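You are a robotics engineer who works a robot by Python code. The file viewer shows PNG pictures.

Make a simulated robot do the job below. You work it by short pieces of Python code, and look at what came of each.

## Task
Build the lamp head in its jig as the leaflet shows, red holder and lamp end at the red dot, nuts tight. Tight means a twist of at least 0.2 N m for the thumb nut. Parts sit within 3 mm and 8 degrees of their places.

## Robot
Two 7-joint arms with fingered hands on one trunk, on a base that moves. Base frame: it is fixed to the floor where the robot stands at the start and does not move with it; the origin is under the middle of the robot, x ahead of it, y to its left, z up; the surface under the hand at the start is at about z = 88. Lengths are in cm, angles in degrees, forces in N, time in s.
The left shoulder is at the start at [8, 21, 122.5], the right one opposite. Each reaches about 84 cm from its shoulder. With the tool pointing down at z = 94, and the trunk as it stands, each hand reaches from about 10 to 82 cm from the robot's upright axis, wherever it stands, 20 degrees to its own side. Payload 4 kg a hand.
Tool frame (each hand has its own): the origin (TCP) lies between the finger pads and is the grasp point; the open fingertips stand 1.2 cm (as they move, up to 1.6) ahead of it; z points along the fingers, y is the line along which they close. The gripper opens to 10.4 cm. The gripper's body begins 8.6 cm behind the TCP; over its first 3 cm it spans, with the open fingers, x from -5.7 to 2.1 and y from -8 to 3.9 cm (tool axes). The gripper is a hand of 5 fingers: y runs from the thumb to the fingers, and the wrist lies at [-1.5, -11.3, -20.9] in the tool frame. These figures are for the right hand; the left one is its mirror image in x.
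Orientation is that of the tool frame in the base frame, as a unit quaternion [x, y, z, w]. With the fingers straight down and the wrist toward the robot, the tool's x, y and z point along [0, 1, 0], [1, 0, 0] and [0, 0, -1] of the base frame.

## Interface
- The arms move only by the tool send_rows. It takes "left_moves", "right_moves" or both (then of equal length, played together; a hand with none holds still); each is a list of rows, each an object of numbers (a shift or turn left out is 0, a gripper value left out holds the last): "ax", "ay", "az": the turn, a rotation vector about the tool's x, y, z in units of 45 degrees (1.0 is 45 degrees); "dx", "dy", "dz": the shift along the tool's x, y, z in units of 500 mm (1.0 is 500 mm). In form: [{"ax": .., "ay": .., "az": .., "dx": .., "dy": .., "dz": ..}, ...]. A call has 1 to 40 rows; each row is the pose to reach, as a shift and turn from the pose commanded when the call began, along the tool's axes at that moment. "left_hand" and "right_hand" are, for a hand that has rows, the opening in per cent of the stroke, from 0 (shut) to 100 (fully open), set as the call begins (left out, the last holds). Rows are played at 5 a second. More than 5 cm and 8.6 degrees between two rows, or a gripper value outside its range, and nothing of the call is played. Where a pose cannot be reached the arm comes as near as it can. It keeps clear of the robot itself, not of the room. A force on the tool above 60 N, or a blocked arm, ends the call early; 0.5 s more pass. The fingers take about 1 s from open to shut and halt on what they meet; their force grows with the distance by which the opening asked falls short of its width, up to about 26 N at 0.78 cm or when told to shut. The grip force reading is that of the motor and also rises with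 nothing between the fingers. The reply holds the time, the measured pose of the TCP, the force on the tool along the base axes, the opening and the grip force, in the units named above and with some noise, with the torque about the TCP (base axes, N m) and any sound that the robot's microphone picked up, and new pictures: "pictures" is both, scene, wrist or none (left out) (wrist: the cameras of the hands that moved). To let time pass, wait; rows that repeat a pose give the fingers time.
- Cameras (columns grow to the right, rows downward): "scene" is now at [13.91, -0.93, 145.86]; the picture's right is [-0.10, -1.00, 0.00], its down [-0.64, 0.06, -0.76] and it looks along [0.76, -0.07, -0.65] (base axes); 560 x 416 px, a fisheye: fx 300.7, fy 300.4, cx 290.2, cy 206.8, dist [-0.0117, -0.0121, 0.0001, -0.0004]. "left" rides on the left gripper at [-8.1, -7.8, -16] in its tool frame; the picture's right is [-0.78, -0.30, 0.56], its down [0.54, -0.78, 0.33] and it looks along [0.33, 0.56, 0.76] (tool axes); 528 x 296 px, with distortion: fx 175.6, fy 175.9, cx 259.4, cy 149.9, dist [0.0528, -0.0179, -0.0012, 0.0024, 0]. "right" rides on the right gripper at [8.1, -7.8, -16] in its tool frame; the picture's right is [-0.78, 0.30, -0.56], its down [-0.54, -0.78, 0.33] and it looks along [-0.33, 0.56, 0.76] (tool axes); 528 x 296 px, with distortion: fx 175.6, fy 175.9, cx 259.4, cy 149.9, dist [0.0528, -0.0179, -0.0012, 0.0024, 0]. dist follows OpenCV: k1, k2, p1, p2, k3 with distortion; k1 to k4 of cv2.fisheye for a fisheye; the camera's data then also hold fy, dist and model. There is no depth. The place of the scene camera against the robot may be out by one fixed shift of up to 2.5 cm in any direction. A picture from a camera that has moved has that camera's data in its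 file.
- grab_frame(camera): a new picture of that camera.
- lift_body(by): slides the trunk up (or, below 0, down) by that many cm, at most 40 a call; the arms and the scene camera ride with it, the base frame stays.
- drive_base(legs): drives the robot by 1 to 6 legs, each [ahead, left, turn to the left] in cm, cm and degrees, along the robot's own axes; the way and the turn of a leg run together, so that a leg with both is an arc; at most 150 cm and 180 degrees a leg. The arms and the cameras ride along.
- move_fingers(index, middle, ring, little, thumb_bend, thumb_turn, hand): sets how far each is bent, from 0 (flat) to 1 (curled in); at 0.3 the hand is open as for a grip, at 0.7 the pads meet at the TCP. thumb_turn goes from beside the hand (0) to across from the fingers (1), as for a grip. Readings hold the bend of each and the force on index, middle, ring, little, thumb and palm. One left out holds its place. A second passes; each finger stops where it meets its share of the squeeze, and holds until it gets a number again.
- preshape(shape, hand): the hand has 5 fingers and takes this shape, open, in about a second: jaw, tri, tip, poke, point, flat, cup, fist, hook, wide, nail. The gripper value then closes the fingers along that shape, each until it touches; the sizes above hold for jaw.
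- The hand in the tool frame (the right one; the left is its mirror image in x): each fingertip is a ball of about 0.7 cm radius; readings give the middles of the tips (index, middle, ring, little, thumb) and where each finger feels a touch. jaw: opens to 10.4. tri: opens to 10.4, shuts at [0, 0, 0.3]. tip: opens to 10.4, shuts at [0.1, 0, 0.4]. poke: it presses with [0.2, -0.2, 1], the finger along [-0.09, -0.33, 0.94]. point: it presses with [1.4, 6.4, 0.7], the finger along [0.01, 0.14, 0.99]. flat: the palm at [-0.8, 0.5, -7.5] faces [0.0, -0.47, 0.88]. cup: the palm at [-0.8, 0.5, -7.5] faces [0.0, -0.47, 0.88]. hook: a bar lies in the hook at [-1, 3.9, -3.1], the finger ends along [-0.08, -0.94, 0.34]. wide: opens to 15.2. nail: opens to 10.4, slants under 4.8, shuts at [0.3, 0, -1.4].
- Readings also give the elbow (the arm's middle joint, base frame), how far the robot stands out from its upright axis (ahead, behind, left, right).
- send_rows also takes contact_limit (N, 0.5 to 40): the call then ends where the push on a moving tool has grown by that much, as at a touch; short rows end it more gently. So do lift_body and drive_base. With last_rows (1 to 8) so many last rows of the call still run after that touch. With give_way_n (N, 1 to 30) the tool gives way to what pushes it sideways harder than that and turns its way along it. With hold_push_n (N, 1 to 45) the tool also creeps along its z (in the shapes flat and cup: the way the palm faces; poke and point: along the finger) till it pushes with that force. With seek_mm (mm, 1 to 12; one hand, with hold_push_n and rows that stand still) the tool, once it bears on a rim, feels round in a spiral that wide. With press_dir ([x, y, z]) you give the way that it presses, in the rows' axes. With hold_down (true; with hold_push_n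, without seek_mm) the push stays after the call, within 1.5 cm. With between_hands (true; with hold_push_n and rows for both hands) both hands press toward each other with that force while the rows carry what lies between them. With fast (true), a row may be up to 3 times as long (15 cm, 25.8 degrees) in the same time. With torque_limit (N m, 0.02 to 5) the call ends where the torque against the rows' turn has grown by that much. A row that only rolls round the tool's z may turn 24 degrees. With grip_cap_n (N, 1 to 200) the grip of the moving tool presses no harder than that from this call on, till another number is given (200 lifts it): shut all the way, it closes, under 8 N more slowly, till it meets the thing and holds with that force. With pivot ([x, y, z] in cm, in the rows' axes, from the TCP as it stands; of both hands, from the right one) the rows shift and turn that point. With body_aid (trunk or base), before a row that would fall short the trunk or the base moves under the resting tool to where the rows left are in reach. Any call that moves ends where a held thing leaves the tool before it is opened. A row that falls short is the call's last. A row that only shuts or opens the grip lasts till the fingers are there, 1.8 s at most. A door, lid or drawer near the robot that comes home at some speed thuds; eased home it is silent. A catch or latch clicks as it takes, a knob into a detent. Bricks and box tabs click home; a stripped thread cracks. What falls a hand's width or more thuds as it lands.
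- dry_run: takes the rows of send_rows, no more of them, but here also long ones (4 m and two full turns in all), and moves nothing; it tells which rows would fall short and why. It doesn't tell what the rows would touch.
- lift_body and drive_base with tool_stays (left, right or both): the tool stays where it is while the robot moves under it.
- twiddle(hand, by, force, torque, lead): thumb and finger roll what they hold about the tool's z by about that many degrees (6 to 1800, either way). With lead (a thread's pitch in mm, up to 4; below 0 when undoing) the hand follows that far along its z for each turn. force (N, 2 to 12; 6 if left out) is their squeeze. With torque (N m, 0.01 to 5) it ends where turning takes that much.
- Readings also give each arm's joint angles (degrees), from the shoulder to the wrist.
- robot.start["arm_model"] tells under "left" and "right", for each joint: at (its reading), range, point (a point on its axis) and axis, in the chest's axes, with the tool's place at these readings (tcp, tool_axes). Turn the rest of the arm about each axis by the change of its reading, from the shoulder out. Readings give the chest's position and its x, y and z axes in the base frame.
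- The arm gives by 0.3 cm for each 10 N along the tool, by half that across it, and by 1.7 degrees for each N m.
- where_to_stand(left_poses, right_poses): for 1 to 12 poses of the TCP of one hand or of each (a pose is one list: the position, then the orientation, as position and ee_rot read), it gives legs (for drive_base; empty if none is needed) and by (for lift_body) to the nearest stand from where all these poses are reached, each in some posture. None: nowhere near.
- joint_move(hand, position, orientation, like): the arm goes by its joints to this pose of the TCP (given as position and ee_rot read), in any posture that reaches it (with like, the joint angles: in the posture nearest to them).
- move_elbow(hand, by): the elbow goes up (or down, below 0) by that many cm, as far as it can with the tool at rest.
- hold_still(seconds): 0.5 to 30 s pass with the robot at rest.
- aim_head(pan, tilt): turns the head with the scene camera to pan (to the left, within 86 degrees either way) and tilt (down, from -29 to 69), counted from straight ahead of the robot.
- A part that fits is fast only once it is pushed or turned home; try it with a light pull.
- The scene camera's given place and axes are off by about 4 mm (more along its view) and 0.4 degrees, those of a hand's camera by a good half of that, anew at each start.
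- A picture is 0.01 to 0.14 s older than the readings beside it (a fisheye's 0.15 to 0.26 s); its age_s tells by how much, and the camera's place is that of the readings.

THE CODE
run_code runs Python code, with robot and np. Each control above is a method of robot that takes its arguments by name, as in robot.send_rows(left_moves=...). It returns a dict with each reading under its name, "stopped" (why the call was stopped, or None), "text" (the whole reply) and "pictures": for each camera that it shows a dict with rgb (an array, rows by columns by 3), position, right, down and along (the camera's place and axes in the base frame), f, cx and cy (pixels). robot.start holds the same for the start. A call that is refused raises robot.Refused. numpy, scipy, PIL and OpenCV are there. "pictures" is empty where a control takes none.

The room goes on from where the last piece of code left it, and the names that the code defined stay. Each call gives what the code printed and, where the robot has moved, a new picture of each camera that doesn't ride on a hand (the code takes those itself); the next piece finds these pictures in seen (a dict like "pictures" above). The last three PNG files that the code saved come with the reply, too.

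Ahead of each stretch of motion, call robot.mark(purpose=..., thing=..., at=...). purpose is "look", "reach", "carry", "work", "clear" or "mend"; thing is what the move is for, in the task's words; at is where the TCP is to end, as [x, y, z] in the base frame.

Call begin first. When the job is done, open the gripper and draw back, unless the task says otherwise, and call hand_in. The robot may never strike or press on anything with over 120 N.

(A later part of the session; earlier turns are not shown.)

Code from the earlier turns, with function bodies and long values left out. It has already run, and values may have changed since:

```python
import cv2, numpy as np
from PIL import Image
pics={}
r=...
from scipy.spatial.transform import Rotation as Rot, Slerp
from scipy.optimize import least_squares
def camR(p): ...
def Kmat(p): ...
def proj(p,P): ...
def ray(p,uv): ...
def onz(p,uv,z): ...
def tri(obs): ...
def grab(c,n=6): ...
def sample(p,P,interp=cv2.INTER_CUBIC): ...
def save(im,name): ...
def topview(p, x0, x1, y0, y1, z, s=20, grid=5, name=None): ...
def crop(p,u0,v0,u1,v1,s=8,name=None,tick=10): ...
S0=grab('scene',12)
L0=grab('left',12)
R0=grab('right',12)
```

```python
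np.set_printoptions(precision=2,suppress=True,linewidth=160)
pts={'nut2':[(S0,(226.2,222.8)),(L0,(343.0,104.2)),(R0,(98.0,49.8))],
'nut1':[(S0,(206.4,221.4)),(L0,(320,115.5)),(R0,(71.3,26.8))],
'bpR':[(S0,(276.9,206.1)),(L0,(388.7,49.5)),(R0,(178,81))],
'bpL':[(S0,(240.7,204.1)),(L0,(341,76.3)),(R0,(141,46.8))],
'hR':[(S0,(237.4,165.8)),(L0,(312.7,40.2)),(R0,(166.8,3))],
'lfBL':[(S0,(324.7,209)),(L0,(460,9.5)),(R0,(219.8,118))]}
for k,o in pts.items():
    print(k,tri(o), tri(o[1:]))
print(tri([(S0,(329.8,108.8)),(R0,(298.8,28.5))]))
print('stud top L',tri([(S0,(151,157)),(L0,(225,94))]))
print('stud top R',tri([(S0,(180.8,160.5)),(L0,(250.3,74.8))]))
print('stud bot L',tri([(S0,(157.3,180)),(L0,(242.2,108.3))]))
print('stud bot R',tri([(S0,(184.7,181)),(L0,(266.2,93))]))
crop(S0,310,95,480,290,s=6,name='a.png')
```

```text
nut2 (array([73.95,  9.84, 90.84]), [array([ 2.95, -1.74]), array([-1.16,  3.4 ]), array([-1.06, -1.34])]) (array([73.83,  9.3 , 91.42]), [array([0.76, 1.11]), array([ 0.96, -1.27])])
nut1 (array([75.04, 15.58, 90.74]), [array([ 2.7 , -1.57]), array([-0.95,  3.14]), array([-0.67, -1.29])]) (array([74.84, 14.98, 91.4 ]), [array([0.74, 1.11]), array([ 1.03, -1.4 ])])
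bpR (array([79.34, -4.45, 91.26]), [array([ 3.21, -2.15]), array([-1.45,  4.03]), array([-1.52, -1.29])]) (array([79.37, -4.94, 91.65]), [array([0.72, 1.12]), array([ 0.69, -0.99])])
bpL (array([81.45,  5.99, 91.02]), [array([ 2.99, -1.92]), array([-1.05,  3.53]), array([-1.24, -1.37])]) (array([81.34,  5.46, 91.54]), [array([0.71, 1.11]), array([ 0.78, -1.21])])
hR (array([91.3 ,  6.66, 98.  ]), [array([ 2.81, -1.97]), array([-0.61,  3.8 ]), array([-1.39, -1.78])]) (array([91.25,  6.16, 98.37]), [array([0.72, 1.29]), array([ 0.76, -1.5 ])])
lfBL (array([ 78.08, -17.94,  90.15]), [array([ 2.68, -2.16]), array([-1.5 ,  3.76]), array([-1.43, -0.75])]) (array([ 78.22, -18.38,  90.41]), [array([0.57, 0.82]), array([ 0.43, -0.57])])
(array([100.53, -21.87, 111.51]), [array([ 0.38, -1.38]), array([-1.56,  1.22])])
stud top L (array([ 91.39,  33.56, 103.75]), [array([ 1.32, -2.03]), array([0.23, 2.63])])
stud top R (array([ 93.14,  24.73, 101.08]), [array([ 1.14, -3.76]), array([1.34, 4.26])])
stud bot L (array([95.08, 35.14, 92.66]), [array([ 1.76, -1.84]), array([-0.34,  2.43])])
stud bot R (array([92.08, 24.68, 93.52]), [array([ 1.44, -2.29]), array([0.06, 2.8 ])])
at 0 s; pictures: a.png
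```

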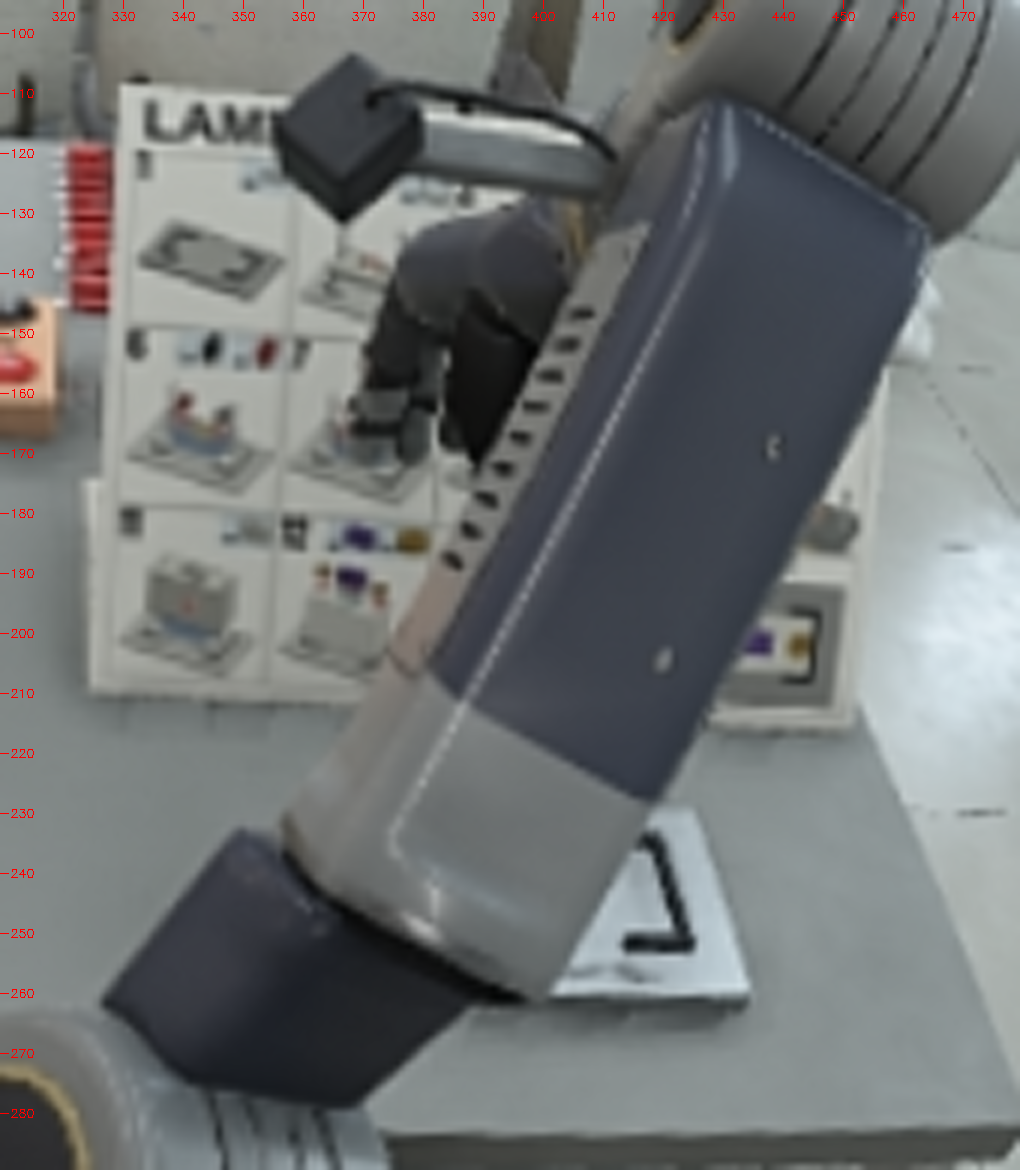

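```python
AM=robot.start['arm_model']
def fk(hand,q,chest_p,chest_R,full=False):
    m=AM[hand]; R=np.eye(3); t=np.zeros(3); pts=[]
    for i in range(7):
        a=np.array(m['axis'][i]); a=a/np.linalg.norm(a); p=np.array(m['point'][i])
        pts.append(chest_p+chest_R@(R@p+t))
        Ri=Rot.from_rotvec(a*np.radians(q[i]-m['at'][i])).as_matrix()
        t=R@(p-Ri@p)+t; R=R@Ri
    P=chest_p+chest_R@(R@np.array(m['tcp'])+t); RR=chest_R@R@np.array(m['tool_axes']).T
    return (P,RR,np.array(pts)) if full else (P,RR)
def ik(hand,P,R,cp,cR,q0=None,wq=0.002):
    m=AM[hand]; rg=np.array(m['range']); 
    if q0 is None: q0=np.array(m['at'])
    q0=np.clip(q0,rg[:,0]+.5,rg[:,1]-.5); mid=rg.mean(1); half=(rg[:,1]-rg[:,0])/2
    def f(q):
        p,r=fk(hand,q,cp,cR)
        return np.r_[p-P,Rot.from_matrix(r@R.T).as_rotvec()*30,0.05*((q-mid)/half)**3,wq*(q-q0)*0.1]
    s=least_squares(f,q0,bounds=(rg[:,0],rg[:,1])); e=f(s.x)
    return s.x,np.linalg.norm(e[:3]),np.degrees(np.linalg.norm(e[3:6])/30)
TH=np.radians(-9.8)
def Rz(a): return Rot.from_euler('z',a,degrees=True).as_matrix()
RT=Rz(-9.8)
def T2B(u,v,z): return RT@np.array([u,v,z],float)
def B2T(P): return np.asarray(P,float)@RT
RDOWN=np.array([[0,1,0],[1,0,0],[0,0,-1.]]).T
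def Rd(yaw=0): return RT@Rz(yaw)@RDOWN
targets={'jig':(67,-22,92),'jighi':(67,-22,112),'jigL':(67,-17,104),'jigR':(67,-27.5,104),'base':(87,45.5,91),'basehi':(87,45.5,106),'red':(65,51,93),'lamp':(63.5,14,92),'teal':(88,12.7,93),'hous':(89,27,97)}
for (u0,v0,dz) in [(22,5,0),(22,5,10),(22,-3,10),(22,-3,0),(22,5,18)]:
    print('stand',u0,v0,dz)
    cp=T2B(u0+0.4,v0,122.45+dz)
    for k,t in targets.items():
        q,e1,e2=ik('left',T2B(*t),Rd(),cp,RT)
        P,R,pt=fk('left',q,cp,RT,True)
        print('  ',k,q.round(0),round(e1,2),round(e2,2),'elbow',B2T(pt[3]).round(0))
```

```text
stand 22 5 0
   jig [-42.  66. -55.  45.  13. -87.  78.] 0.0 0.0 elbow [ 51.   9. 109.]
   jighi [ -40.   93.  -69.   44.   40. -100.   74.] 0.0 0.0 elbow [ 54.   8. 124.]
   jigL [-27.  88. -81.  64.  47. -96.  86.] 0.0 0.0 elbow [ 58.  14. 121.]
   jigR [-55.  85. -48.  23.  14. -88.  70.] 0.0 0.0 elbow [ 48.   2. 118.]
   base [ 42.  55. -38.  55.  38. -65. -12.] 0.0 0.0 elbow [ 47.  43. 104.]
   basehi [ 46.  75. -49.  58.  54. -77.  -2.] 0.0 0.0 elbow [ 49.  48. 113.]
   red [ 67.  29. -24.  97.  35. -93. -30.] 0.0 0.0 elbow [35. 38. 96.]
   lamp [  6.  10. -34. 121. -11. -96.  25.] 0.0 0.0 elbow [33. 27. 93.]
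   teal [ 11.  58. -53.  64.  22. -73.  37.] 0.0 0.0 elbow [ 54.  32. 106.]
   hous [ 30.  62. -54.  67.  35. -73.  21.] 0.0 0.0 elbow [ 52.  40. 108.]
stand 22 5 10
   jig [-48.  59. -49.  32.   4. -73.  81.] 0.0 0.0 elbow [ 48.   8. 116.]
   jighi [-38.  81. -70.  49.  33. -94.  80.] 0.0 0.0 elbow [ 54.   9. 127.]
   jigL [-28.  70. -73.  62.  27. -92.  84.] 0.0 0.0 elbow [ 56.  14. 122.]
   jigR [-56.  76. -49.  20.  11. -78.  75.] 0.0 0.0 elbow [ 47.   3. 124.]
   base [ 37.  48. -31.  43.  35. -52. -20.] 0.0 0.0 elbow [ 47.  39. 111.]
   basehi [ 44.  61. -43.  58.  43. -70.  -7.] 0.0 0.0 elbow [ 47.  45. 117.]
   red [ 54.  18.  -7.  89.  29. -80. -45.] 0.0 0.0 elbow [ 34.  32. 103.]
   lamp [ 14.  -5. -37. 110. -17. -72.  23.] 0.0 0.0 elbow [ 26.  26. 103.]
   teal [  6.  47. -45.  54.  12. -60.  34.] 0.0 0.0 elbow [ 51.  30. 111.]
   hous [ 24.  49. -44.  60.  23. -63.  15.] 0.0 0.0 elbow [ 49.  36. 112.]
stand 22 -3 10
   jig [-34.  44. -46.  59.  -5. -81.  74.] 0.0 0.0 elbow [ 47.   8. 110.]
   jighi [-21.  86. -84.  72.  47. -95.  89.] 0.0 0.0 elbow [ 59.   9. 130.]
   jigL [-11.  72. -85.  82.  35. -92.  90.] 0.0 0.0 elbow [ 58.  14. 123.]
   jigR [-35.  69. -66.  55.  22. -90.  81.] 0.0 0.0 elbow [ 54.   4. 121.]
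   base [ 37.  58. -23.  24.  42. -49. -38.] 0.0 0.0 elbow [ 49.  33. 115.]
   basehi [ 44.  66. -33.  43.  44. -68. -23.] 0.0 0.0 elbow [ 48.  37. 119.]
   red [ 60.  30.  -7.  73.  33. -80. -53.] 0.0 0.0 elbow [ 36.  29. 105.]
   lamp [ 20.  -9. -24. 113.  -5. -68.   2.] 0.0 0.0 elbow [ 24.  16. 103.]
   teal [ 17.  45. -44.  59.  16. -59.  23.] 0.0 0.0 elbow [ 49.  25. 110.]
   hous [ 31.  50. -40.  57.  29. -61.   2.] 0.0 0.0 elbow [ 48.  30. 112.]
stand 22 -3 0
   jig [-22.  65. -74.  69.  25. -92.  85.] 0.0 0.0 elbow [ 56.   9. 110.]
   jighi [ -22.   99.  -80.   68.   57. -101.   84.] 0.0 0.0 elbow [ 58.   9. 127.]
   jigL [-11.  91. -86.  83.  53. -96.  91.] 0.0 0.0 elbow [ 60.  14. 123.]
   jigR [-32.  86. -77.  57.  42. -95.  83.] 0.0 0.0 elbow [ 56.   4. 120.]
   base [ 42.  61. -29.  39.  42. -63. -27.] 0.0 0.0 elbow [ 48.  36. 107.]
   basehi [ 46.  77. -38.  43.  52. -76. -18.] 0.0 0.0 elbow [ 49.  39. 114.]
   red [ 70.  39. -21.  82.  40. -90. -39.] 0.0 0.0 elbow [35. 35. 98.]
   lamp [ 25.   5. -33. 125.  -2. -92.   7.] 0.0 0.0 elbow [30. 19. 92.]
   teal [ 22.  56. -53.  68.  26. -72.  28.] 0.0 0.0 elbow [ 52.  29. 105.]
   hous [ 36.  62. -49.  63.  39. -71.   9.] 0.0 0.0 elbow [ 50.  34. 107.]
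stand 22 5 18
   jig [-59.  61. -50.   5.   6. -53.  86.] 0.0 0.0 elbow [ 44.   5. 125.]
   jighi [-41.  69. -59.  46.  17. -88.  78.] 0.0 0.0 elbow [ 52.   9. 129.]
   jigL [-36.  52. -49.  56.   1. -85.  76.] 0.0 0.0 elbow [ 49.  14. 121.]
   jigR [-63.  74. -49.   2.  11. -63.  78.] 0.05 0.06 elbow [ 44.   1. 131.]
   base [ 31.  49. -26.  24.  40. -38. -32.] 0.0 0.0 elbow [ 48.  38. 120.]
   basehi [ 40.  52. -35.  52.  36. -62. -14.] 0.0 0.0 elbow [ 47.  41. 121.]
   red [ 50.  15.  -2.  77.  29. -68. -53.] 0.0 0.0 elbow [ 34.  30. 111.]
   lamp [ 12.  -8. -33.  97. -19. -55.  25.] 0.0 0.0 elbow [ 24.  26. 111.]
   teal [  1.  45. -42.  40.   8. -46.  35.] 0.0 0.0 elbow [ 50.  28. 118.]
   hous [ 20.  44. -40.  50.  19. -50.  11.] 0.0 0.0 elbow [ 48.  34. 118.]
at 0 s; pictures: none, as the robot has not moved
```

```python
X,e=tri([(S0,(292,359)),(L0,(424,177.5))]); print('low tray corner',B2T(X),e)
X,e=tri([(S0,(291,326)),(L0,(438.5,156))]); print('mid tray corner',B2T(X),e)
for z in (20,25,30,35):
    print(z,onz(L0,(500,259),z),onz(L0,(444,276),z),onz(R0,(35,259),z),onz(R0,(80,276),z))
print('edge',B2T(onz(R0,(289,291),90)),B2T(onz(L0,(527,110),90)),B2T(onz(L0,(270,195),90)))
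def quat(R): return Rot.from_matrix(R).as_quat().tolist()
poses=[list(T2B(*t))+quat(Rd()) for t in targets.values()]
print(robot.where_to_stand(left_poses=poses)['text'])
```

```text
low tray corner [61.16  3.4  21.16] [array([ 1.63, -1.49]), array([-0.88,  1.93])]
mid tray corner [60.54  3.82 55.42] [array([ 2.3 , -2.47]), array([-1.36,  3.39])]
20 [26.96 -8.05 20.  ] [26.79 10.75 20.  ] [27.25  5.72 20.  ] [ 26.26 -10.56  20.  ]
25 [27.85 -6.95 25.  ] [27.69 11.01 25.  ] [28.12  4.78 25.  ] [ 27.17 -10.77  25.  ]
30 [28.74 -5.85 30.  ] [28.58 11.27 30.  ] [28.98  3.84 30.  ] [ 28.08 -10.98  30.  ]
35 [29.63 -4.76 35.  ] [29.48 11.54 35.  ] [29.85  2.9  35.  ] [ 28.99 -11.19  35.  ]
edge [ 54.99 -45.92  90.  ] [56.11 -0.04 90.  ] [56.26 47.46 90.  ]
legs: [[22.5, 7.5, 0.0], [0.0, 0.0, -60.0]]
by: 10.0
at 0 s; pictures: scene
```

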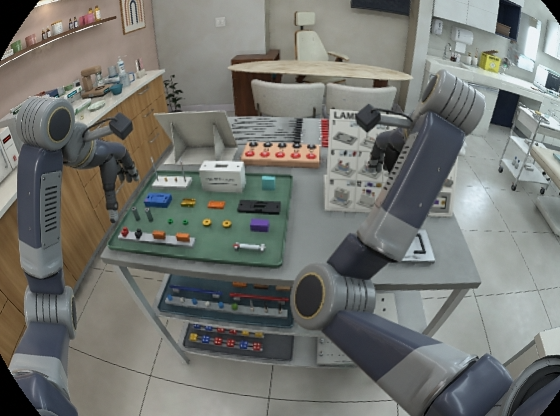

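```python
def test(u0,v0,dz,hd=0):
    out=[]
    for k,t in targets.items():
        Rr=Rz(-hd)
        P=Rr@(np.array(t,float)-[u0,v0,dz]); R=Rr@RDOWN
        r=robot.where_to_stand(left_poses=[list(P)+quat(R)])
        out.append((k,r.get('legs'),r.get('by')))
    print(u0,v0,dz,hd,[o for o in out if o[1] or o[2]])
test(22,-4,0);test(22,-4,5);test(23,0,5);test(23,2,5,-15)
```

```text
22 -4 0 0 [('jig', [[7.5, 0.0, 0.0]], 10.0), ('jighi', [[0.0, 0.0, -15.0]], 0.0), ('jigL', [[0.0, 0.0, -15.0]], 0.0), ('jigR', [[7.5, 0.0, 0.0]], 0.0), ('base', [[7.5, 7.5, 0.0]], 0.0), ('basehi', [[7.5, 7.5, 0.0]], 0.0), ('hous', [[7.5, 0.0, 0.0]], 0.0)]
22 -4 5 0 [('jig', [[0.0, -7.5, 0.0]], 10.0), ('jighi', [[0.0, 0.0, -15.0]], 0.0), ('jigL', [], 20.0), ('jigR', [[7.5, 0.0, 0.0]], 10.0), ('base', [[7.5, 7.5, 0.0]], 0.0), ('basehi', [[7.5, 7.5, 0.0]], 0.0), ('teal', [], -10.0), ('hous', [[7.5, 0.0, 0.0]], 0.0)]
23 0 5 0 [('jig', [[7.5, 0.0, 0.0]], 0.0), ('jighi', [[0.0, 0.0, -15.0]], -10.0), ('jigL', [[0.0, -15.0, 0.0]], 0.0), ('jigR', [[0.0, 0.0, -30.0]], 0.0), ('base', [[7.5, 0.0, 0.0]], 0.0), ('basehi', [[7.5, 0.0, 0.0]], 0.0)]
23 2 5 -15 [('jig', [[0.0, 0.0, -15.0]], 0.0), ('jighi', [], -10.0), ('jigL', [], -10.0), ('jigR', [[0.0, 0.0, -15.0]], 0.0), ('base', [], -10.0)]
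at 0 s; pictures: scene
```

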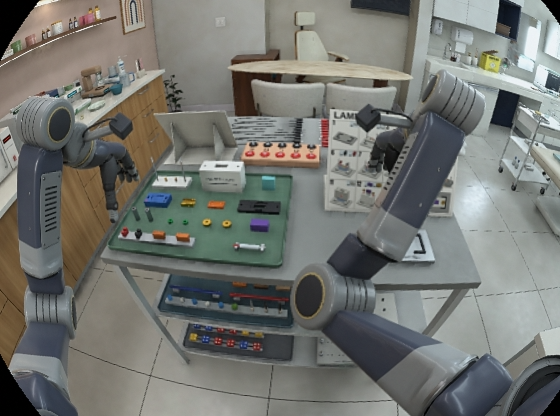

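```python
last=robot.start
def pose(hand,r=None):
    r=r or last
    return np.array(r[hand+'_position'],float),Rot.from_quat(r[hand+'_ee_rot']).as_matrix()
def row(P0,R0_,P,R):
    d=R0_.T@(P-P0)/50; a=Rot.from_matrix(R0_.T@R).as_rotvec()/np.radians(45)
    return dict(ax=float(a[0]),ay=float(a[1]),az=float(a[2]),dx=float(d[0]),dy=float(d[1]),dz=float(d[2]))
P0,Ro=pose('left')
def test2(u0,v0,dz,hd,keys):
    for k in keys:
        t=targets[k]; Rr=Rz(-hd)
        P=Rr@(np.array(t,float)-[u0,v0,dz]); R=Rr@RDOWN
        r=robot.dry_run(left_moves=[row(P0,Ro,P,R)])
        print(u0,v0,dz,hd,k,P,r['text'][:400])
test2(23,-2,0,0,['base','basehi','hous','red','jig','jigR','jighi'])
test2(24,2,0,-15,['base','basehi','red','jig','jigR','jighi'])
```

```text
23 -2 0 0 base [64.  47.5 91. ] every row is in reach
left fingertips at the last pose, as now bent (base frame): [[69.7, 47.0, 90.7], [69.8, 48.7, 90.6], [69.9, 50.4, 91.1], [69.6, 51.9, 93.0], [58.0, 47.6, 90.8]]
23 -2 0 0 basehi [ 64.   47.5 106. ] every row is in reach
left fingertips at the last pose, as now bent (base frame): [[69.7, 47.0, 105.7], [69.8, 48.7, 105.6], [69.9, 50.4, 106.1], [69.6, 51.9, 108.0], [58.0, 47.6, 105.8]]
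23 -2 0 0 hous [66. 29. 97.] every row is in reach
left fingertips at the last pose, as now bent (base frame): [[71.7, 28.5, 96.7], [71.8, 30.2, 96.6], [71.9, 31.9, 97.0], [71.6, 33.4, 98.9], [60.0, 29.1, 96.8]]
23 -2 0 0 red [42. 53. 93.] every row is in reach
left fingertips at the last pose, as now bent (base frame): [[47.7, 52.5, 92.7], [47.8, 54.2, 92.6], [47.9, 55.9, 93.0], [47.6, 57.4, 94.9], [36.0, 53.1, 92.8]]
23 -2 0 0 jig [ 44. -20.  92.] left hand would fall short: row 1 (row 1: the arm would meet the other arm; short by 17.7 cm and 0.0 degrees; the last pose is in reach with the trunk moved by 10.0 cm; with body_aid the robot looks for a place from which the rows are in reach)
left fingertips at the last pose, as now bent (base frame): [[49.7, -20.5, 91.6], [49.8, -18.8, 91.6], [49.9, -17.1, 92.0], [49.6, -15.6, 93.9], [38.0, -19
23 -2 0 0 jigR [ 44.  -25.5 104. ] left hand would fall short: row 1 (row 1: the arm would meet the other arm; short by 15.2 cm and 0.0 degrees; the last pose is in reach with the trunk moved by 20.0 cm; with body_aid the robot looks for a place from which the rows are in reach)
left fingertips at the last pose, as now bent (base frame): [[49.7, -26.0, 103.6], [49.8, -24.3, 103.5], [49.9, -22.6, 103.9], [49.6, -21.1, 105.8], [38.0,
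23 -2 0 0 jighi [ 44. -20. 112.] left hand would fall short: row 1 (row 1: the arm would meet the other arm; short by 9.6 cm and 0.0 degrees; no clear posture reaches the last pose from here; it does with the base 7.1 cm ahead and 7.1 to the left; it does with the tool turned by [-21.0, 21.0, 0.0] degrees about the base axes; with body_aid the robot looks for a place from which the rows are in reach)
left fingertips at the last p
24 2 0 -15 base [49.59 58.32 91.  ] every row is in reach
left fingertips at the last pose, as now bent (base frame): [[55.3, 59.4, 90.7], [54.9, 61.0, 90.6], [54.6, 62.7, 91.0], [53.9, 64.1, 92.9], [43.8, 56.9, 90.8]]
24 2 0 -15 basehi [ 49.59  58.32 106.  ] every row is in reach
left fingertips at the last pose, as now bent (base frame): [[55.3, 59.4, 105.7], [54.9, 61.0, 105.6], [54.6, 62.7, 106.0], [53.9, 64.1, 107.9], [43.8, 56.9, 105.8]]
24 2 0 -15 red [26.92 57.94 93.  ] every row is in reach
left fingertips at the last pose, as now bent (base frame): [[32.6, 59.0, 92.7], [32.3, 60.7, 92.6], [31.9, 62.3, 93.0], [31.2, 63.7, 94.9], [21.1, 56.5, 92.8]]
24 2 0 -15 jig [ 47.75 -12.05  92.  ] left hand would fall short: row 1 (row 1: the arm would meet the other arm; short by 11.4 cm and 3.0 degrees; the last pose is in reach with the trunk moved by 15.0 cm; with body_aid the robot looks for a place from which the rows are in reach)
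left fingertips at the last pose, as now bent (base frame): [[53.4, -11.0, 91.7], [53.1, -9.3, 91.6], [52.7, -7.7, 92.0], [52.0, -6.3, 93.9], [42.0, -13.5,
24 2 0 -15 jigR [ 49.17 -17.37 104.  ] left hand would fall short: row 1 (row 1: the arm would meet the other arm; short by 8.1 cm and 3.0 degrees; the last pose is in reach with the trunk moved by -20.0 cm; with body_aid the robot looks for a place from which the rows are in reach)
left fingertips at the last pose, as now bent (base frame): [[54.8, -16.3, 103.7], [54.5, -14.7, 103.6], [54.1, -13.0, 104.0], [53.5, -11.6, 105.9], [43.4,
24 2 0 -15 jighi [ 47.75 -12.05 112.  ] left hand would fall short: row 1 (row 1: the arm would meet the other arm; short by 0.8 cm and 0.0 degrees; the last pose is in reach with the trunk moved by -5.0 cm; with body_aid the robot looks for a place from which the rows are in reach)
left fingertips at the last pose, as now bent (base frame): [[53.4, -11.0, 111.7], [53.0, -9.4, 111.6], [52.7, -7.7, 112.0], [52.0, -6.3, 113.9], [41.9, -13
at 0 s; pictures: scene
```

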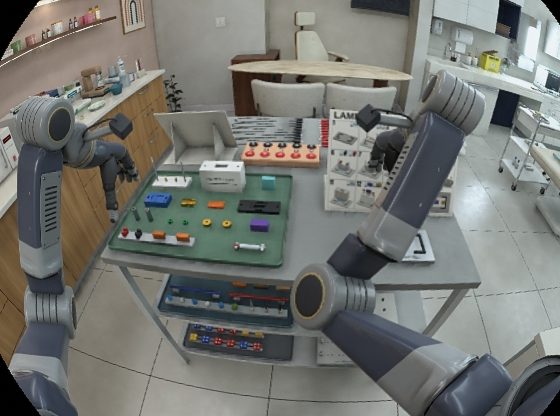

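```python
robot.mark(purpose='reach',thing='lamp head jig and tray',at=[81,5,116.8])
last=robot.drive_base(legs=[[22.8,-3.1,-14]])
print(last['text'])
```

```text
t: 2.6
left_position: [81.82, 4.01, 116.65]
left_ee_rot: [0.791, 0.612, -0.003, -0.001]
left_ft_force: [0.2, -0.6, 0.1]
left_ft_torque: [0.0, 0.02, -0.01]
left_grip_width: 10.39
left_grip_force: 0.1
left_shape: jaw
left_bend: [0.3, 0.3, 0.3, 0.3, 0.3, 0.97]
left_finger forces: [0.1, 0.0, 0.0, 0.0, 0.0, 0.1]
left_fingertips: [[-0.54, 5.82, 0.33], [1.06, 5.93, 0.41], [2.8, 6.01, 0.01], [4.3, 5.68, -1.94], [0.04, -5.83, 0.21]]
left_joint angles: [28.9, 71.7, -26.6, 92.5, 35.7, -115.6, 17.9]
left_elbow: [62.5, 20.19, 111.43]
right_position: [69.48, -42.19, 115.62]
right_ee_rot: [0.791, 0.612, -0.002, 0.0]
right_ft_force: [0.1, 0.2, -0.2]
right_ft_torque: [0.02, 0.0, -0.02]
right_grip_width: 10.35
right_grip_force: 0.0
right_shape: jaw
right_bend: [0.3, 0.3, 0.3, 0.3, 0.3, 0.97]
right_finger forces: [0.1, 0.0, 0.0, 0.0, 0.0, 0.1]
right_fingertips: [[0.59, 5.76, 0.32], [-1.15, 5.88, 0.38], [-2.86, 5.96, -0.01], [-4.27, 5.66, -1.89], [0.01, -5.94, 0.18]]
right_joint angles: [-20.6, 72.9, 34.7, 94.7, -34.8, -115.6, -31.7]
right_elbow: [53.15, -24.64, 112.0]
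trunk travel left (down, up): [-60.0, 24.0]
robot x, y, heading: [22.82, -5.89, -14.3]
stands out: [62.4, 27.0, 42.3, 29.6]
chest position: [23.07, -6.25, 122.49]
chest axes: [[0.9684, -0.2494, -0.0033], [0.2494, 0.9684, -0.0005], [0.0034, -0.0004, 1.0]]
head pan, tilt: [-5.5, 40.2]
at 3 s; pictures: scene
```

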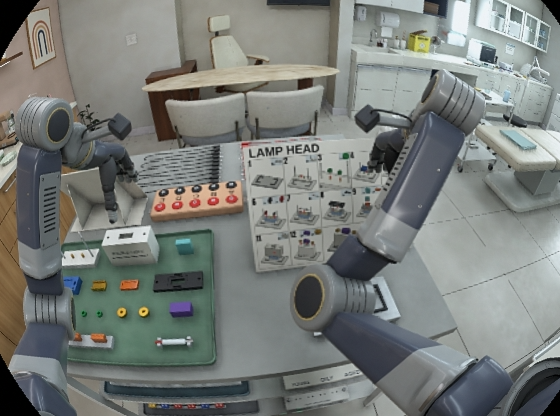

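```python
S1=grab('scene',12); L1=grab('left',12); R1=grab('right',12)
crop(S1,235,130,420,280,s=8,name='a.png')
crop(L1,0,0,528,296,s=3,name='b.png',tick=20)
crop(R1,0,0,528,296,s=3,name='c.png',tick=20)
```

```text
at 3 s; pictures: a.png, b.png, c.png
```

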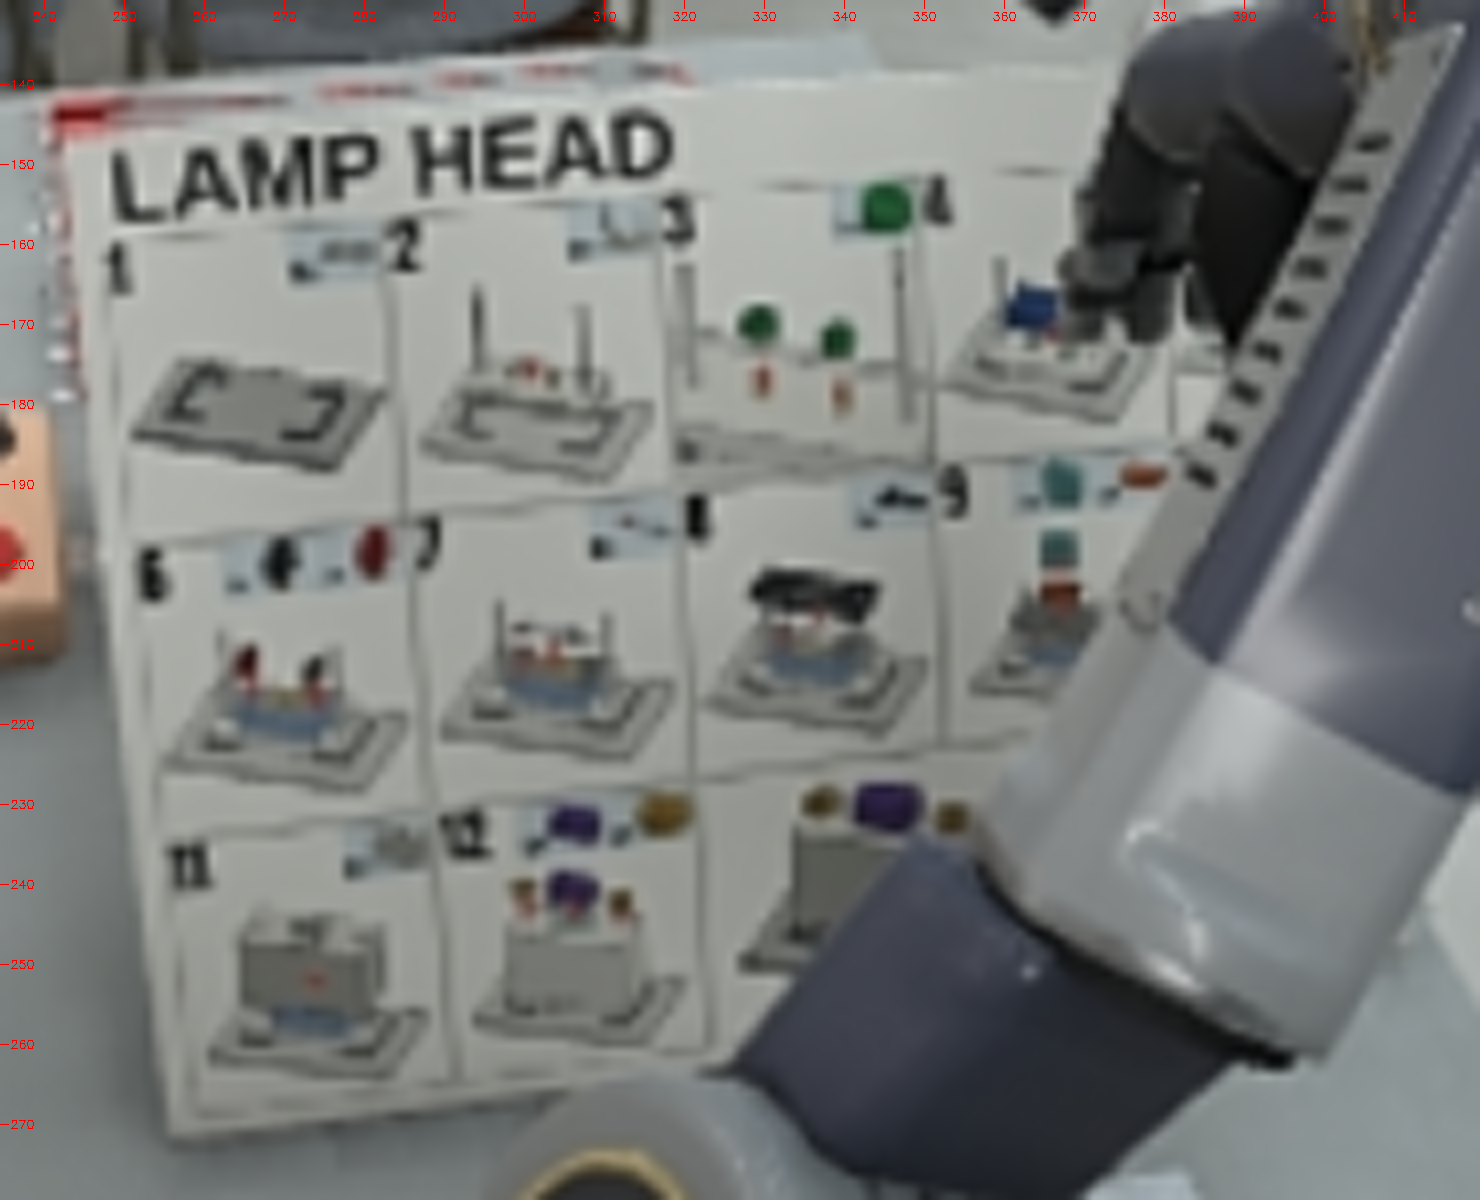

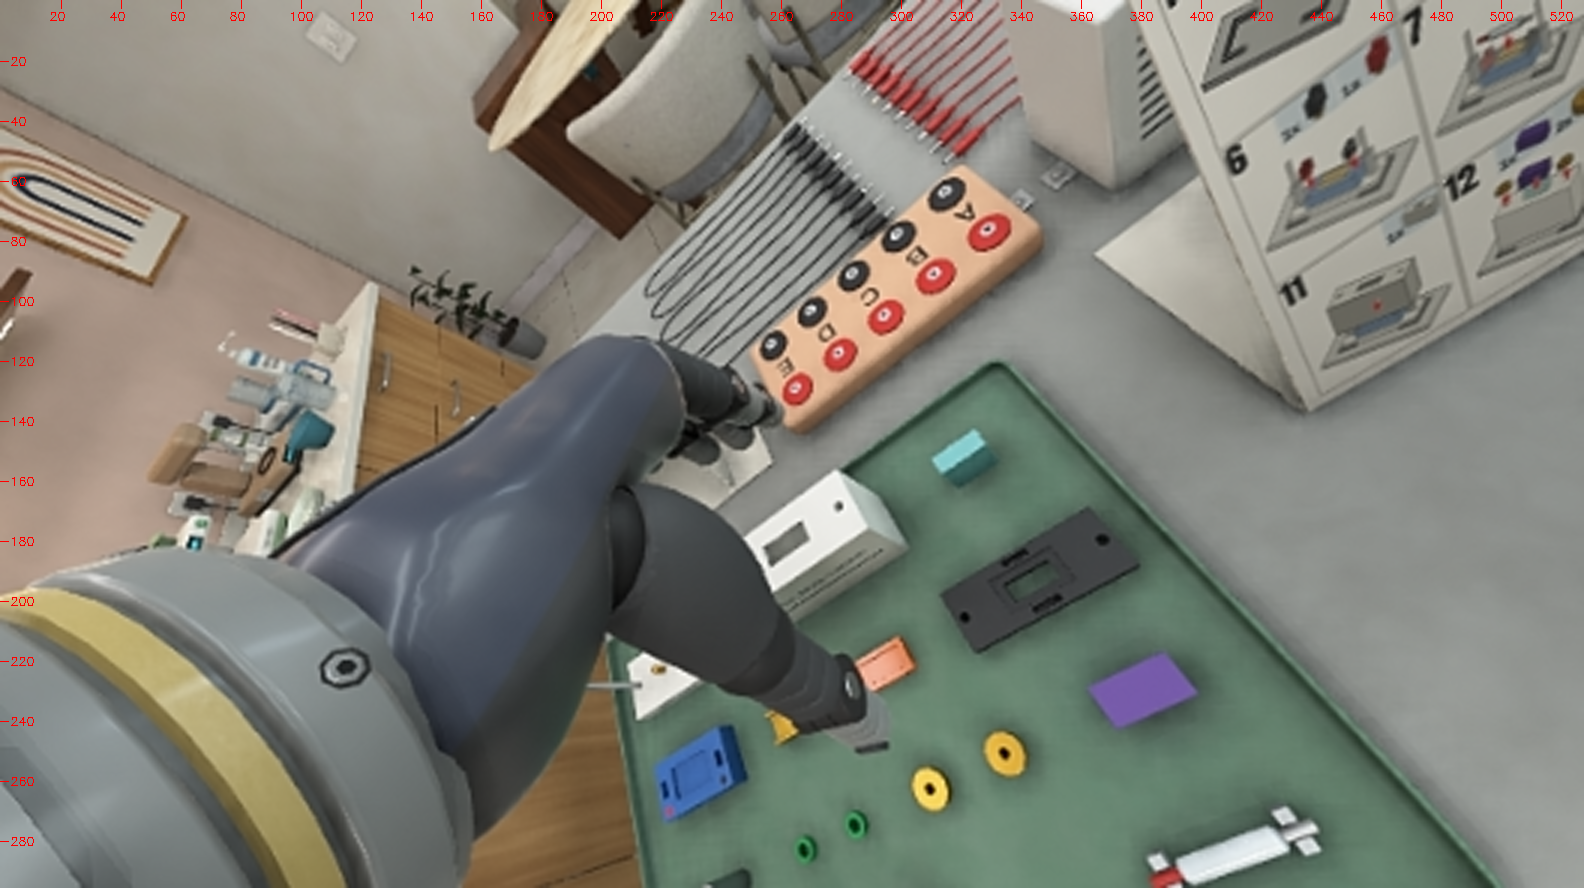

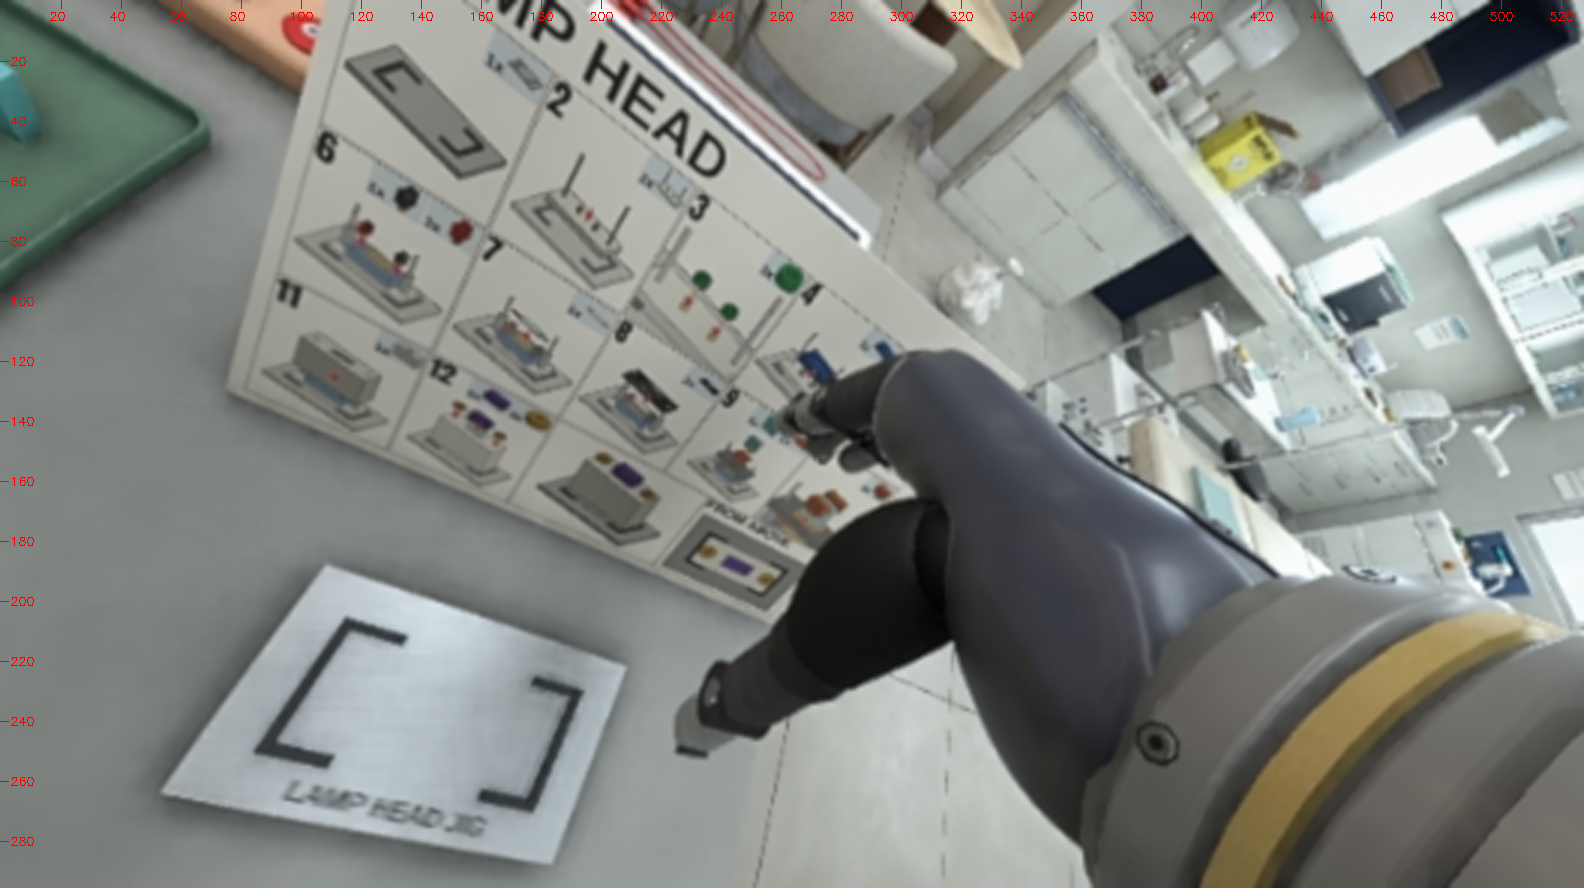

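```python
BL,e=tri([(R1,(75.5,129.5)),(L1,(435.5,136.5)),(L0,(460,9.5)),(R0,(219.8,118))]); print(B2T(BL),e)
# '6' digit, '11' digit, '2' digit, '3' digit
for nm,o in {'6':[(R1,(108.2,49)),(L1,(412,52.5)),(R0,(264,76.5))],'11':[(R1,(95.8,97.5)),(L1,(431,96.5)),(R0,(242,101.5))],'2':[(R1,(186,32.5)),(R0,(311.3,74))],'3':[(R1,(233,68)),(R0,(330.8,97))],'7':[(R1,(164,82.5)),(L1,(470.8,7.5)),(R0,(284.5,99))]}.items():
    X,e=tri(o); print(nm,B2T(X),e)
for nm,o in {'jigTL':[(R1,(108.5,187.8)),(R0,(233,157.3))],'jigBL':[(R1,(53,264)),(R0,(207,192.7))]}.items():
    X,e=tri(o); print(nm,B2T(X),e)
for uv in [(108.5,187.8),(53,264),(208.7,221.5),(183.5,287.5)]: print(B2T(onz(R1,uv,90.8)))
```

```text
[80.85 -5.16 89.77] [array([-0.7 , -0.59]), array([-0.18,  1.81]), array([-0.18,  0.84]), array([1.79, 0.1 ])]
6 [ 89.16  -6.54 104.28] [array([-0.38, -0.71]), array([-0.96,  3.72]), array([1.86, 0.07])]
11 [84.91 -6.67 96.76] [array([-0.4 , -0.24]), array([-1.12,  3.14]), array([1.91, 0.12])]
2 [ 94.05 -14.33 111.08] [array([0.09, 0.39]), array([ 0.06, -0.2 ])]
3 [ 94.45 -22.37 110.91] [array([0.08, 0.39]), array([ 0.04, -0.22])]
7 [ 89.24 -14.38 104.29] [array([-0.61, -0.21]), array([-1.91,  4.66]), array([ 2.19, -0.11])]
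jigTL [ 73.66 -14.75  89.37] [array([-0.18, -0.25]), array([0.05, 0.21])]
jigBL [ 61.72 -14.79  89.23] [array([-0.16, -0.17]), array([0.05, 0.16])]
[ 73.45 -15.01  90.8 ]
[ 61.96 -15.05  90.8 ]
[ 73.52 -34.22  90.8 ]
[ 62.07 -34.16  90.8 ]
at 3 s; pictures: none, as the robot has not moved
```

```python
from matplotlib.path import Path
CAMT={'left':(np.array([-8.1,-7.8,-16]),None),'right':(np.array([8.1,-7.8,-16]),None)}
def mount(hand,p,r):
    P,R=pose(hand,r); return R.T@(p['position']-P),R.T@camR(p)
MT={'left':mount('left',L1,last),'right':mount('right',R1,last)}
print(MT)
def vcam(hand,P,R):
    t,M=MT[hand]; C=R@M; p=dict(L1 if hand=='left' else R1); p.update(position=P+R@t,right=C[:,0],down=C[:,1],along=C[:,2]); return p
maskR=Path([(256,135),(298,113),(322,113),(354,136),(427,188),(470,186),(540,200),(540,300),(356,300),(314,218),(250,250),(222,254),(222,233),(261,203),(271,178),(290,165),(258,153)])
HP=np.array([[.6,6.6,1],[-2.8,6.7,.7],[-4.8,6,-1.5],[0,-6.8,1],[2.4,7.4,-5],[-5.8,7.4,-5],[2.4,-6.8,-5],[-5.8,-6.8,-12.9],[-5.8,4,-10],[2.4,4,-10],[8.1,-7.8,-16],[-1.5,-11.3,-20.9]])
def lf(v,s): return T2B(80.9+s*np.cos(np.radians(58)),v,89.8+s*np.sin(np.radians(58)))
def lfdist(P):
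    Q=B2T(P); n=np.array([-np.sin(np.radians(58)),0,np.cos(np.radians(58))]); d=(Q-[80.9,0,89.8])@n
    dv=np.maximum(-47.5-Q[...,1],0); return np.hypot(np.maximum(d,0),dv)
def chest(r=None):
    r=r or last
    return np.array(r['chest position']),np.array(r['chest axes']).T
cp,cR=chest()
LP=np.array([lf(v,s) for v in(-22,-30,-38,-46.5) for s in (1,9,17,25.5)])
def tiltR(yaw,pitch,roll=0): # yaw about z, pitch: fingers forward, roll: fingers to the left
    return RT@Rz(yaw)@Rot.from_euler('y',-pitch,degrees=True).as_matrix()@Rot.from_euler('x',roll,degrees=True).as_matrix()@RDOWN
rng=np.random.default_rng(0); best=[]
for i in range(40000):
    yaw=rng.uniform(-20,60);pi=rng.uniform(0,50);ro=rng.uniform(-35,20);t=np.array([rng.uniform(65,90),rng.uniform(-60,-38),rng.uniform(95,118)])
    R=tiltR(yaw,pi,ro);P=T2B(*t);H=HP@R.T+P
    if H[:,2].min()<94 or lfdist(H).min()<4.5: continue
    c=vcam('right',P,R); uv=proj(c,LP)
    ok=(uv[:,0]>3)&(uv[:,0]<525)&(uv[:,1]>3)&(uv[:,1]<293)&~maskR.contains_points(uv)
    need=[5,6,7,9,10,11,13,14,15]
    if not ok[need].all(): continue
    g=uv.reshape(4,4,2); ar=[abs(np.cross(g[i+1,j]-g[i,j],g[i,j+1]-g[i,j])) for i in(1,2) for j in (1,2)]
    best.append((np.sqrt(min(ar)),ok.sum(),yaw,pi,ro,*t))
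best.sort(reverse=True)
for b in best[:12]:
    q,e1,e2=ik('right',T2B(*b[5:]),tiltR(*b[2:5]),cp,cR); print(np.array(b),q.round(0),round(e1,2))
```

```text
Traceback (most recent call last):
  File "code12", line 2, in <module>
    from matplotlib.path import Path
ModuleNotFoundError: No module named 'matplotlib'
at 3 s; pictures: none, as the robot has not moved
```

```python
def mount(hand,p,r):
    P,R=pose(hand,r); return R.T@(p['position']-P),R.T@camR(p)
MT={'left':mount('left',L1,last),'right':mount('right',R1,last)}
print(MT)
def vcam(hand,P,R):
    t,M=MT[hand]; C=R@M; p=dict(L1 if hand=='left' else R1); p.update(position=P+R@t,right=C[:,0],down=C[:,1],along=C[:,2]); return p
mR=np.zeros((296,528),np.uint8); cv2.fillPoly(mR,[np.array([(256,135),(298,113),(322,113),(354,136),(427,188),(470,186),(540,200),(540,300),(356,300),(314,218),(250,250),(222,254),(222,233),(261,203),(271,178),(290,165),(258,153)])],1)
def vis(uv,m=mR,b=3):
    ok=(uv[:,0]>b)&(uv[:,0]<527-b)&(uv[:,1]>b)&(uv[:,1]<295-b)
    ii=np.clip(uv,0,[527,295]).astype(int); return ok&(m[ii[:,1],ii[:,0]]==0)
HP=np.array([[.6,6.6,1],[-2.8,6.7,.7],[-4.8,6,-1.5],[0,-6.8,1],[2.4,7.4,-5],[-5.8,7.4,-5],[2.4,-6.8,-5],[-5.8,-6.8,-12.9],[-5.8,4,-10],[2.4,4,-10],[8.1,-7.8,-16],[-1.5,-11.3,-20.9]])
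def lf(v,s): return T2B(80.9+s*np.cos(np.radians(58)),v,89.8+s*np.sin(np.radians(58)))
def lfdist(P):
    Q=B2T(P); n=np.array([-np.sin(np.radians(58)),0,np.cos(np.radians(58))]); d=(Q-[80.9,0,89.8])@n
    dv=np.maximum(-47.5-Q[...,1],0); return np.hypot(np.maximum(d,0),dv)
def chest(r=None):
    r=r or last
    return np.array(r['chest position']),np.array(r['chest axes']).T
cp,cR=chest()
LP=np.array([lf(v,s) for v in(-22,-30,-38,-46.5) for s in (1,9,17,25.5)])
def tiltR(yaw,pitch,roll=0): # yaw about z, pitch: fingers forward, roll: fingers to the left
    return RT@Rz(yaw)@Rot.from_euler('y',-pitch,degrees=True).as_matrix()@Rot.from_euler('x',roll,degrees=True).as_matrix()@RDOWN
rng=np.random.default_rng(0); best=[]
cr=lambda a,b:a[0]*b[1]-a[1]*b[0]
for i in range(40000):
    yaw=rng.uniform(-20,60);pi=rng.uniform(0,50);ro=rng.uniform(-35,20);t=np.array([rng.uniform(65,90),rng.uniform(-60,-38),rng.uniform(95,118)])
    R=tiltR(yaw,pi,ro);P=T2B(*t);H=HP@R.T+P
    if H[:,2].min()<94 or lfdist(H).min()<4.5: continue
    c=vcam('right',P,R); uv=proj(c,LP)
    ok=vis(uv)
    need=[5,6,7,9,10,11,13,14,15]
    if not ok[need].all(): continue
    g=uv.reshape(4,4,2); ar=[abs(cr(g[i+1,j]-g[i,j],g[i,j+1]-g[i,j])) for i in(1,2) for j in (1,2)]
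    best.append((np.sqrt(min(ar)),ok.sum(),yaw,pi,ro,*t))
best.sort(reverse=True)
for b in best[:12]:
    q,e1,e2=ik('right',T2B(*b[5:]),tiltR(*b[2:5]),cp,cR); print(np.array(b),q.round(0),round(e1,2))
```

```text
{'left': (array([ -7.91,  -7.92, -16.01]), array([[-0.77,  0.53,  0.34],
       [-0.29, -0.78,  0.56],
       [ 0.56,  0.33,  0.76]])), 'right': (array([  7.99,  -7.82, -16.08]), array([[-0.78, -0.54, -0.33],
       [ 0.3 , -0.78,  0.56],
       [-0.55,  0.33,  0.76]]))}
[ 73.74  10.     2.67  25.97  11.54  88.31 -54.34 109.55] [ 24.  74.  43.  43.  16. -80. -55.] 0.0
[ 73.6   11.    -3.8   28.65  10.93  86.13 -52.32 108.16] [ 17.  62.  40.  63.  20. -80. -49.] 0.0
[ 72.86  10.   -15.62  33.24   9.96  84.   -49.82 108.17] [  3.  53.  48.  84.  14. -73. -42.] 0.0
[ 72.    11.     8.23  30.49   7.33  87.1  -54.72 106.89] [ 26.  68.  41.  46.  26. -81. -64.] 0.0
[ 71.66  10.    -2.92  29.69  10.87  87.51 -52.1  112.15] [ 18.  68.  39.  60.  19. -80. -47.] 0.0
[ 70.27  11.    -0.39  32.88  17.04  85.38 -55.51 104.  ] [ 27.  63.  43.  47.  31. -80. -61.] 0.0
[ 70.12  12.    -4.99  26.93  18.63  87.26 -52.7  109.57] [ 21.  68.  41.  53.  21. -82. -46.] 0.0
[ 69.22  11.   -16.88  28.85  18.44  82.7  -54.63 111.18] [ 19.  60.  38.  72.  20. -82. -36.] 0.0
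[ 69.19  11.     3.11  22.8   18.16  88.53 -57.2  106.58] [ 36.  84.  53.  13.   7. -73. -60.] 0.0
[ 68.62  10.    27.88  26.2  -28.19  85.84 -51.76 113.32] [ 22.  60.  21.  72.  29. -80. -69.] 0.0
[ 68.1   11.    10.21  36.07  -1.04  85.05 -53.27 106.47] [ 23.  56.  35.  63.  36. -78. -64.] 0.0
[ 67.88  11.     2.67  25.77   7.99  88.92 -52.58 115.66] [ 21.  78.  37.  48.  14. -82. -47.] 0.0
at 3 s; pictures: none, as the robot has not moved
```

```python
for c in ['left','right','scene']:
    ps=[robot.grab_frame(camera=c)['pictures'][c] for i in range(4)]
    for p in ps: print(c,p['position'],np.array2string(p['along'],precision=4),np.array2string(p['right'],precision=4))
def path(P0,R0_,wps,step=4.0,ang=7.5,blend=4.0,ease=True):
    """wps: list of (P,R); returns list of poses, corners rounded, eased"""
    Ps=[np.array(P0,float)]+[np.array(w[0],float) for w in wps]; Rs=Rot.from_matrix([R0_]+[w[1] for w in wps])
    L=[0]
    for i in range(1,len(Ps)):
        L.append(L[-1]+max(np.linalg.norm(Ps[i]-Ps[i-1]),np.degrees((Rs[i]*Rs[i-1].inv()).magnitude())*step/ang,1e-4))
    L=np.array(L); Ps=np.array(Ps); sl=Slerp(L,Rs)
    def at(s):
        w=min(blend,s,L[-1]-s); ss=np.clip(s+np.linspace(-w,w,9),0,L[-1])
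        return np.array([np.interp(ss,L,Ps[:,k]).mean() for k in range(3)]),sl(np.clip(s,0,L[-1])).as_matrix()
    n=max(1,int(np.ceil(L[-1]/step)))
    if ease and L[-1]>step*.6:
        w=np.array([.45]+[1]*max(n-1,0)+[.6,.25]) if n>1 else np.array([.5,.35,.15])
    else: w=np.ones(n)
    s=np.cumsum(w)/w.sum()*L[-1]
    return [at(x) for x in s]
CMD={}
def cur(hand):
    return CMD.get(hand) or pose(hand)
LOG=[]
def brief(r,hands=('left',)):
    s=f"t={r['t']} stopped={r['stopped']}"
    for h in hands:
        P,R=pose(h,r); e=Rot.from_matrix(RT.T@R@RDOWN.T).as_euler('xyz',degrees=True)
        s+=f"\n {h} T={B2T(P)} rpy={e} F={B2T(r[h+'_ft_force'])} M={B2T(r[h+'_ft_torque'])} w={r[h+'_grip_width']} gf={r[h+'_grip_force']} ff={r[h+'_finger forces']} q={np.round(r[h+'_joint angles'])}"
    keys=set(k for k in r if isinstance(k,str))
    extra=[l for l in r['text'].split('\n') if l.split(':')[0] not in keys or l.split(':')[0] not in robot.start]
    if extra: s+='\n '+' | '.join(extra)
    print(s)
def send(poses,dry=False,quiet=False,**kw):
    """poses: {hand:[(P,R),...]}"""
    global last
    a={}; n=max(len(v) for v in poses.values())
    for h,v in poses.items():
        P0,Rr=cur(h); v=v+[v[-1]]*(n-len(v)); a[h+'_moves']=[row(P0,Rr,P,R) for P,R in v]
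    if dry: return robot.dry_run(**a)['text']
    r=robot.send_rows(**a,**kw); last=r; LOG.append(r)
    special=any(k in kw for k in('hold_push_n','give_way_n','seek_mm'))
    for h,v in poses.items():
        P,R=pose(h,r)
        CMD[h]=v[-1] if (r['stopped'] is None and not special and np.linalg.norm(P-v[-1][0])<.4) else None
    if not quiet: brief(r,tuple(poses))
    return r
def go(hand,wps,step=4.0,ang=7.5,blend=4.0,ease=True,**kw):
    return send({hand:path(*cur(hand),wps,step,ang,blend,ease)},**kw)
wp=[(T2B(85.5,-53,108),tiltR(-3,29,11))]
pp=path(*cur('right'),wp)
print(len(pp),[round(lfdist(HP@R.T+P).min(),1) for P,R in pp])
print(go('right',wp,dry=True))
```

```text
left [ 72.26  -1.62 132.73] [ 0.6197  0.1845 -0.7628] [-0.4821 -0.6774 -0.5555]
left [ 72.26  -1.62 132.73] [ 0.6197  0.1845 -0.7628] [-0.4821 -0.6774 -0.5555]
left [ 72.26  -1.62 132.73] [ 0.6197  0.1845 -0.7628] [-0.4821 -0.6774 -0.5555]
left [ 72.26  -1.62 132.73] [ 0.6197  0.1845 -0.7628] [-0.4821 -0.6774 -0.5555]
right [ 63.97 -32.45 131.69] [ 0.4535 -0.4612 -0.7626] [ 0.0957 -0.8256  0.5561]
right [ 63.97 -32.45 131.69] [ 0.4535 -0.4612 -0.7626] [ 0.0957 -0.8256  0.5561]
right [ 63.97 -32.45 131.69] [ 0.4535 -0.4612 -0.7626] [ 0.0957 -0.8256  0.5561]
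right [ 63.97 -32.45 131.69] [ 0.4535 -0.4612 -0.7626] [ 0.0957 -0.8256  0.5561]
scene [ 35.85 -10.47 145.85] [ 0.7157 -0.2608 -0.6479] [-0.3417 -0.9398  0.0008]
scene [ 35.85 -10.47 145.85] [ 0.7157 -0.2608 -0.6479] [-0.3417 -0.9398  0.0008]
scene [ 35.85 -10.47 145.85] [ 0.7157 -0.2608 -0.6479] [-0.3417 -0.9398  0.0008]
scene [ 35.85 -10.47 145.85] [ 0.7157 -0.2608 -0.6479] [-0.3417 -0.9398  0.0008]
9 [np.float64(11.3), np.float64(9.8), np.float64(8.4), np.float64(7.0), np.float64(5.6), np.float64(4.2), np.float64(3.7), np.float64(4.7), np.float64(5.3)]
every row is in reach
right fingertips at the last pose, as now bent (base frame): [[80.3, -67.3, 110.7], [80.2, -69.0, 110.4], [79.8, -70.7, 110.5], [78.5, -72.3, 111.7], [70.2, -65.7, 105.0]]
at 3 s; pictures: scene
```

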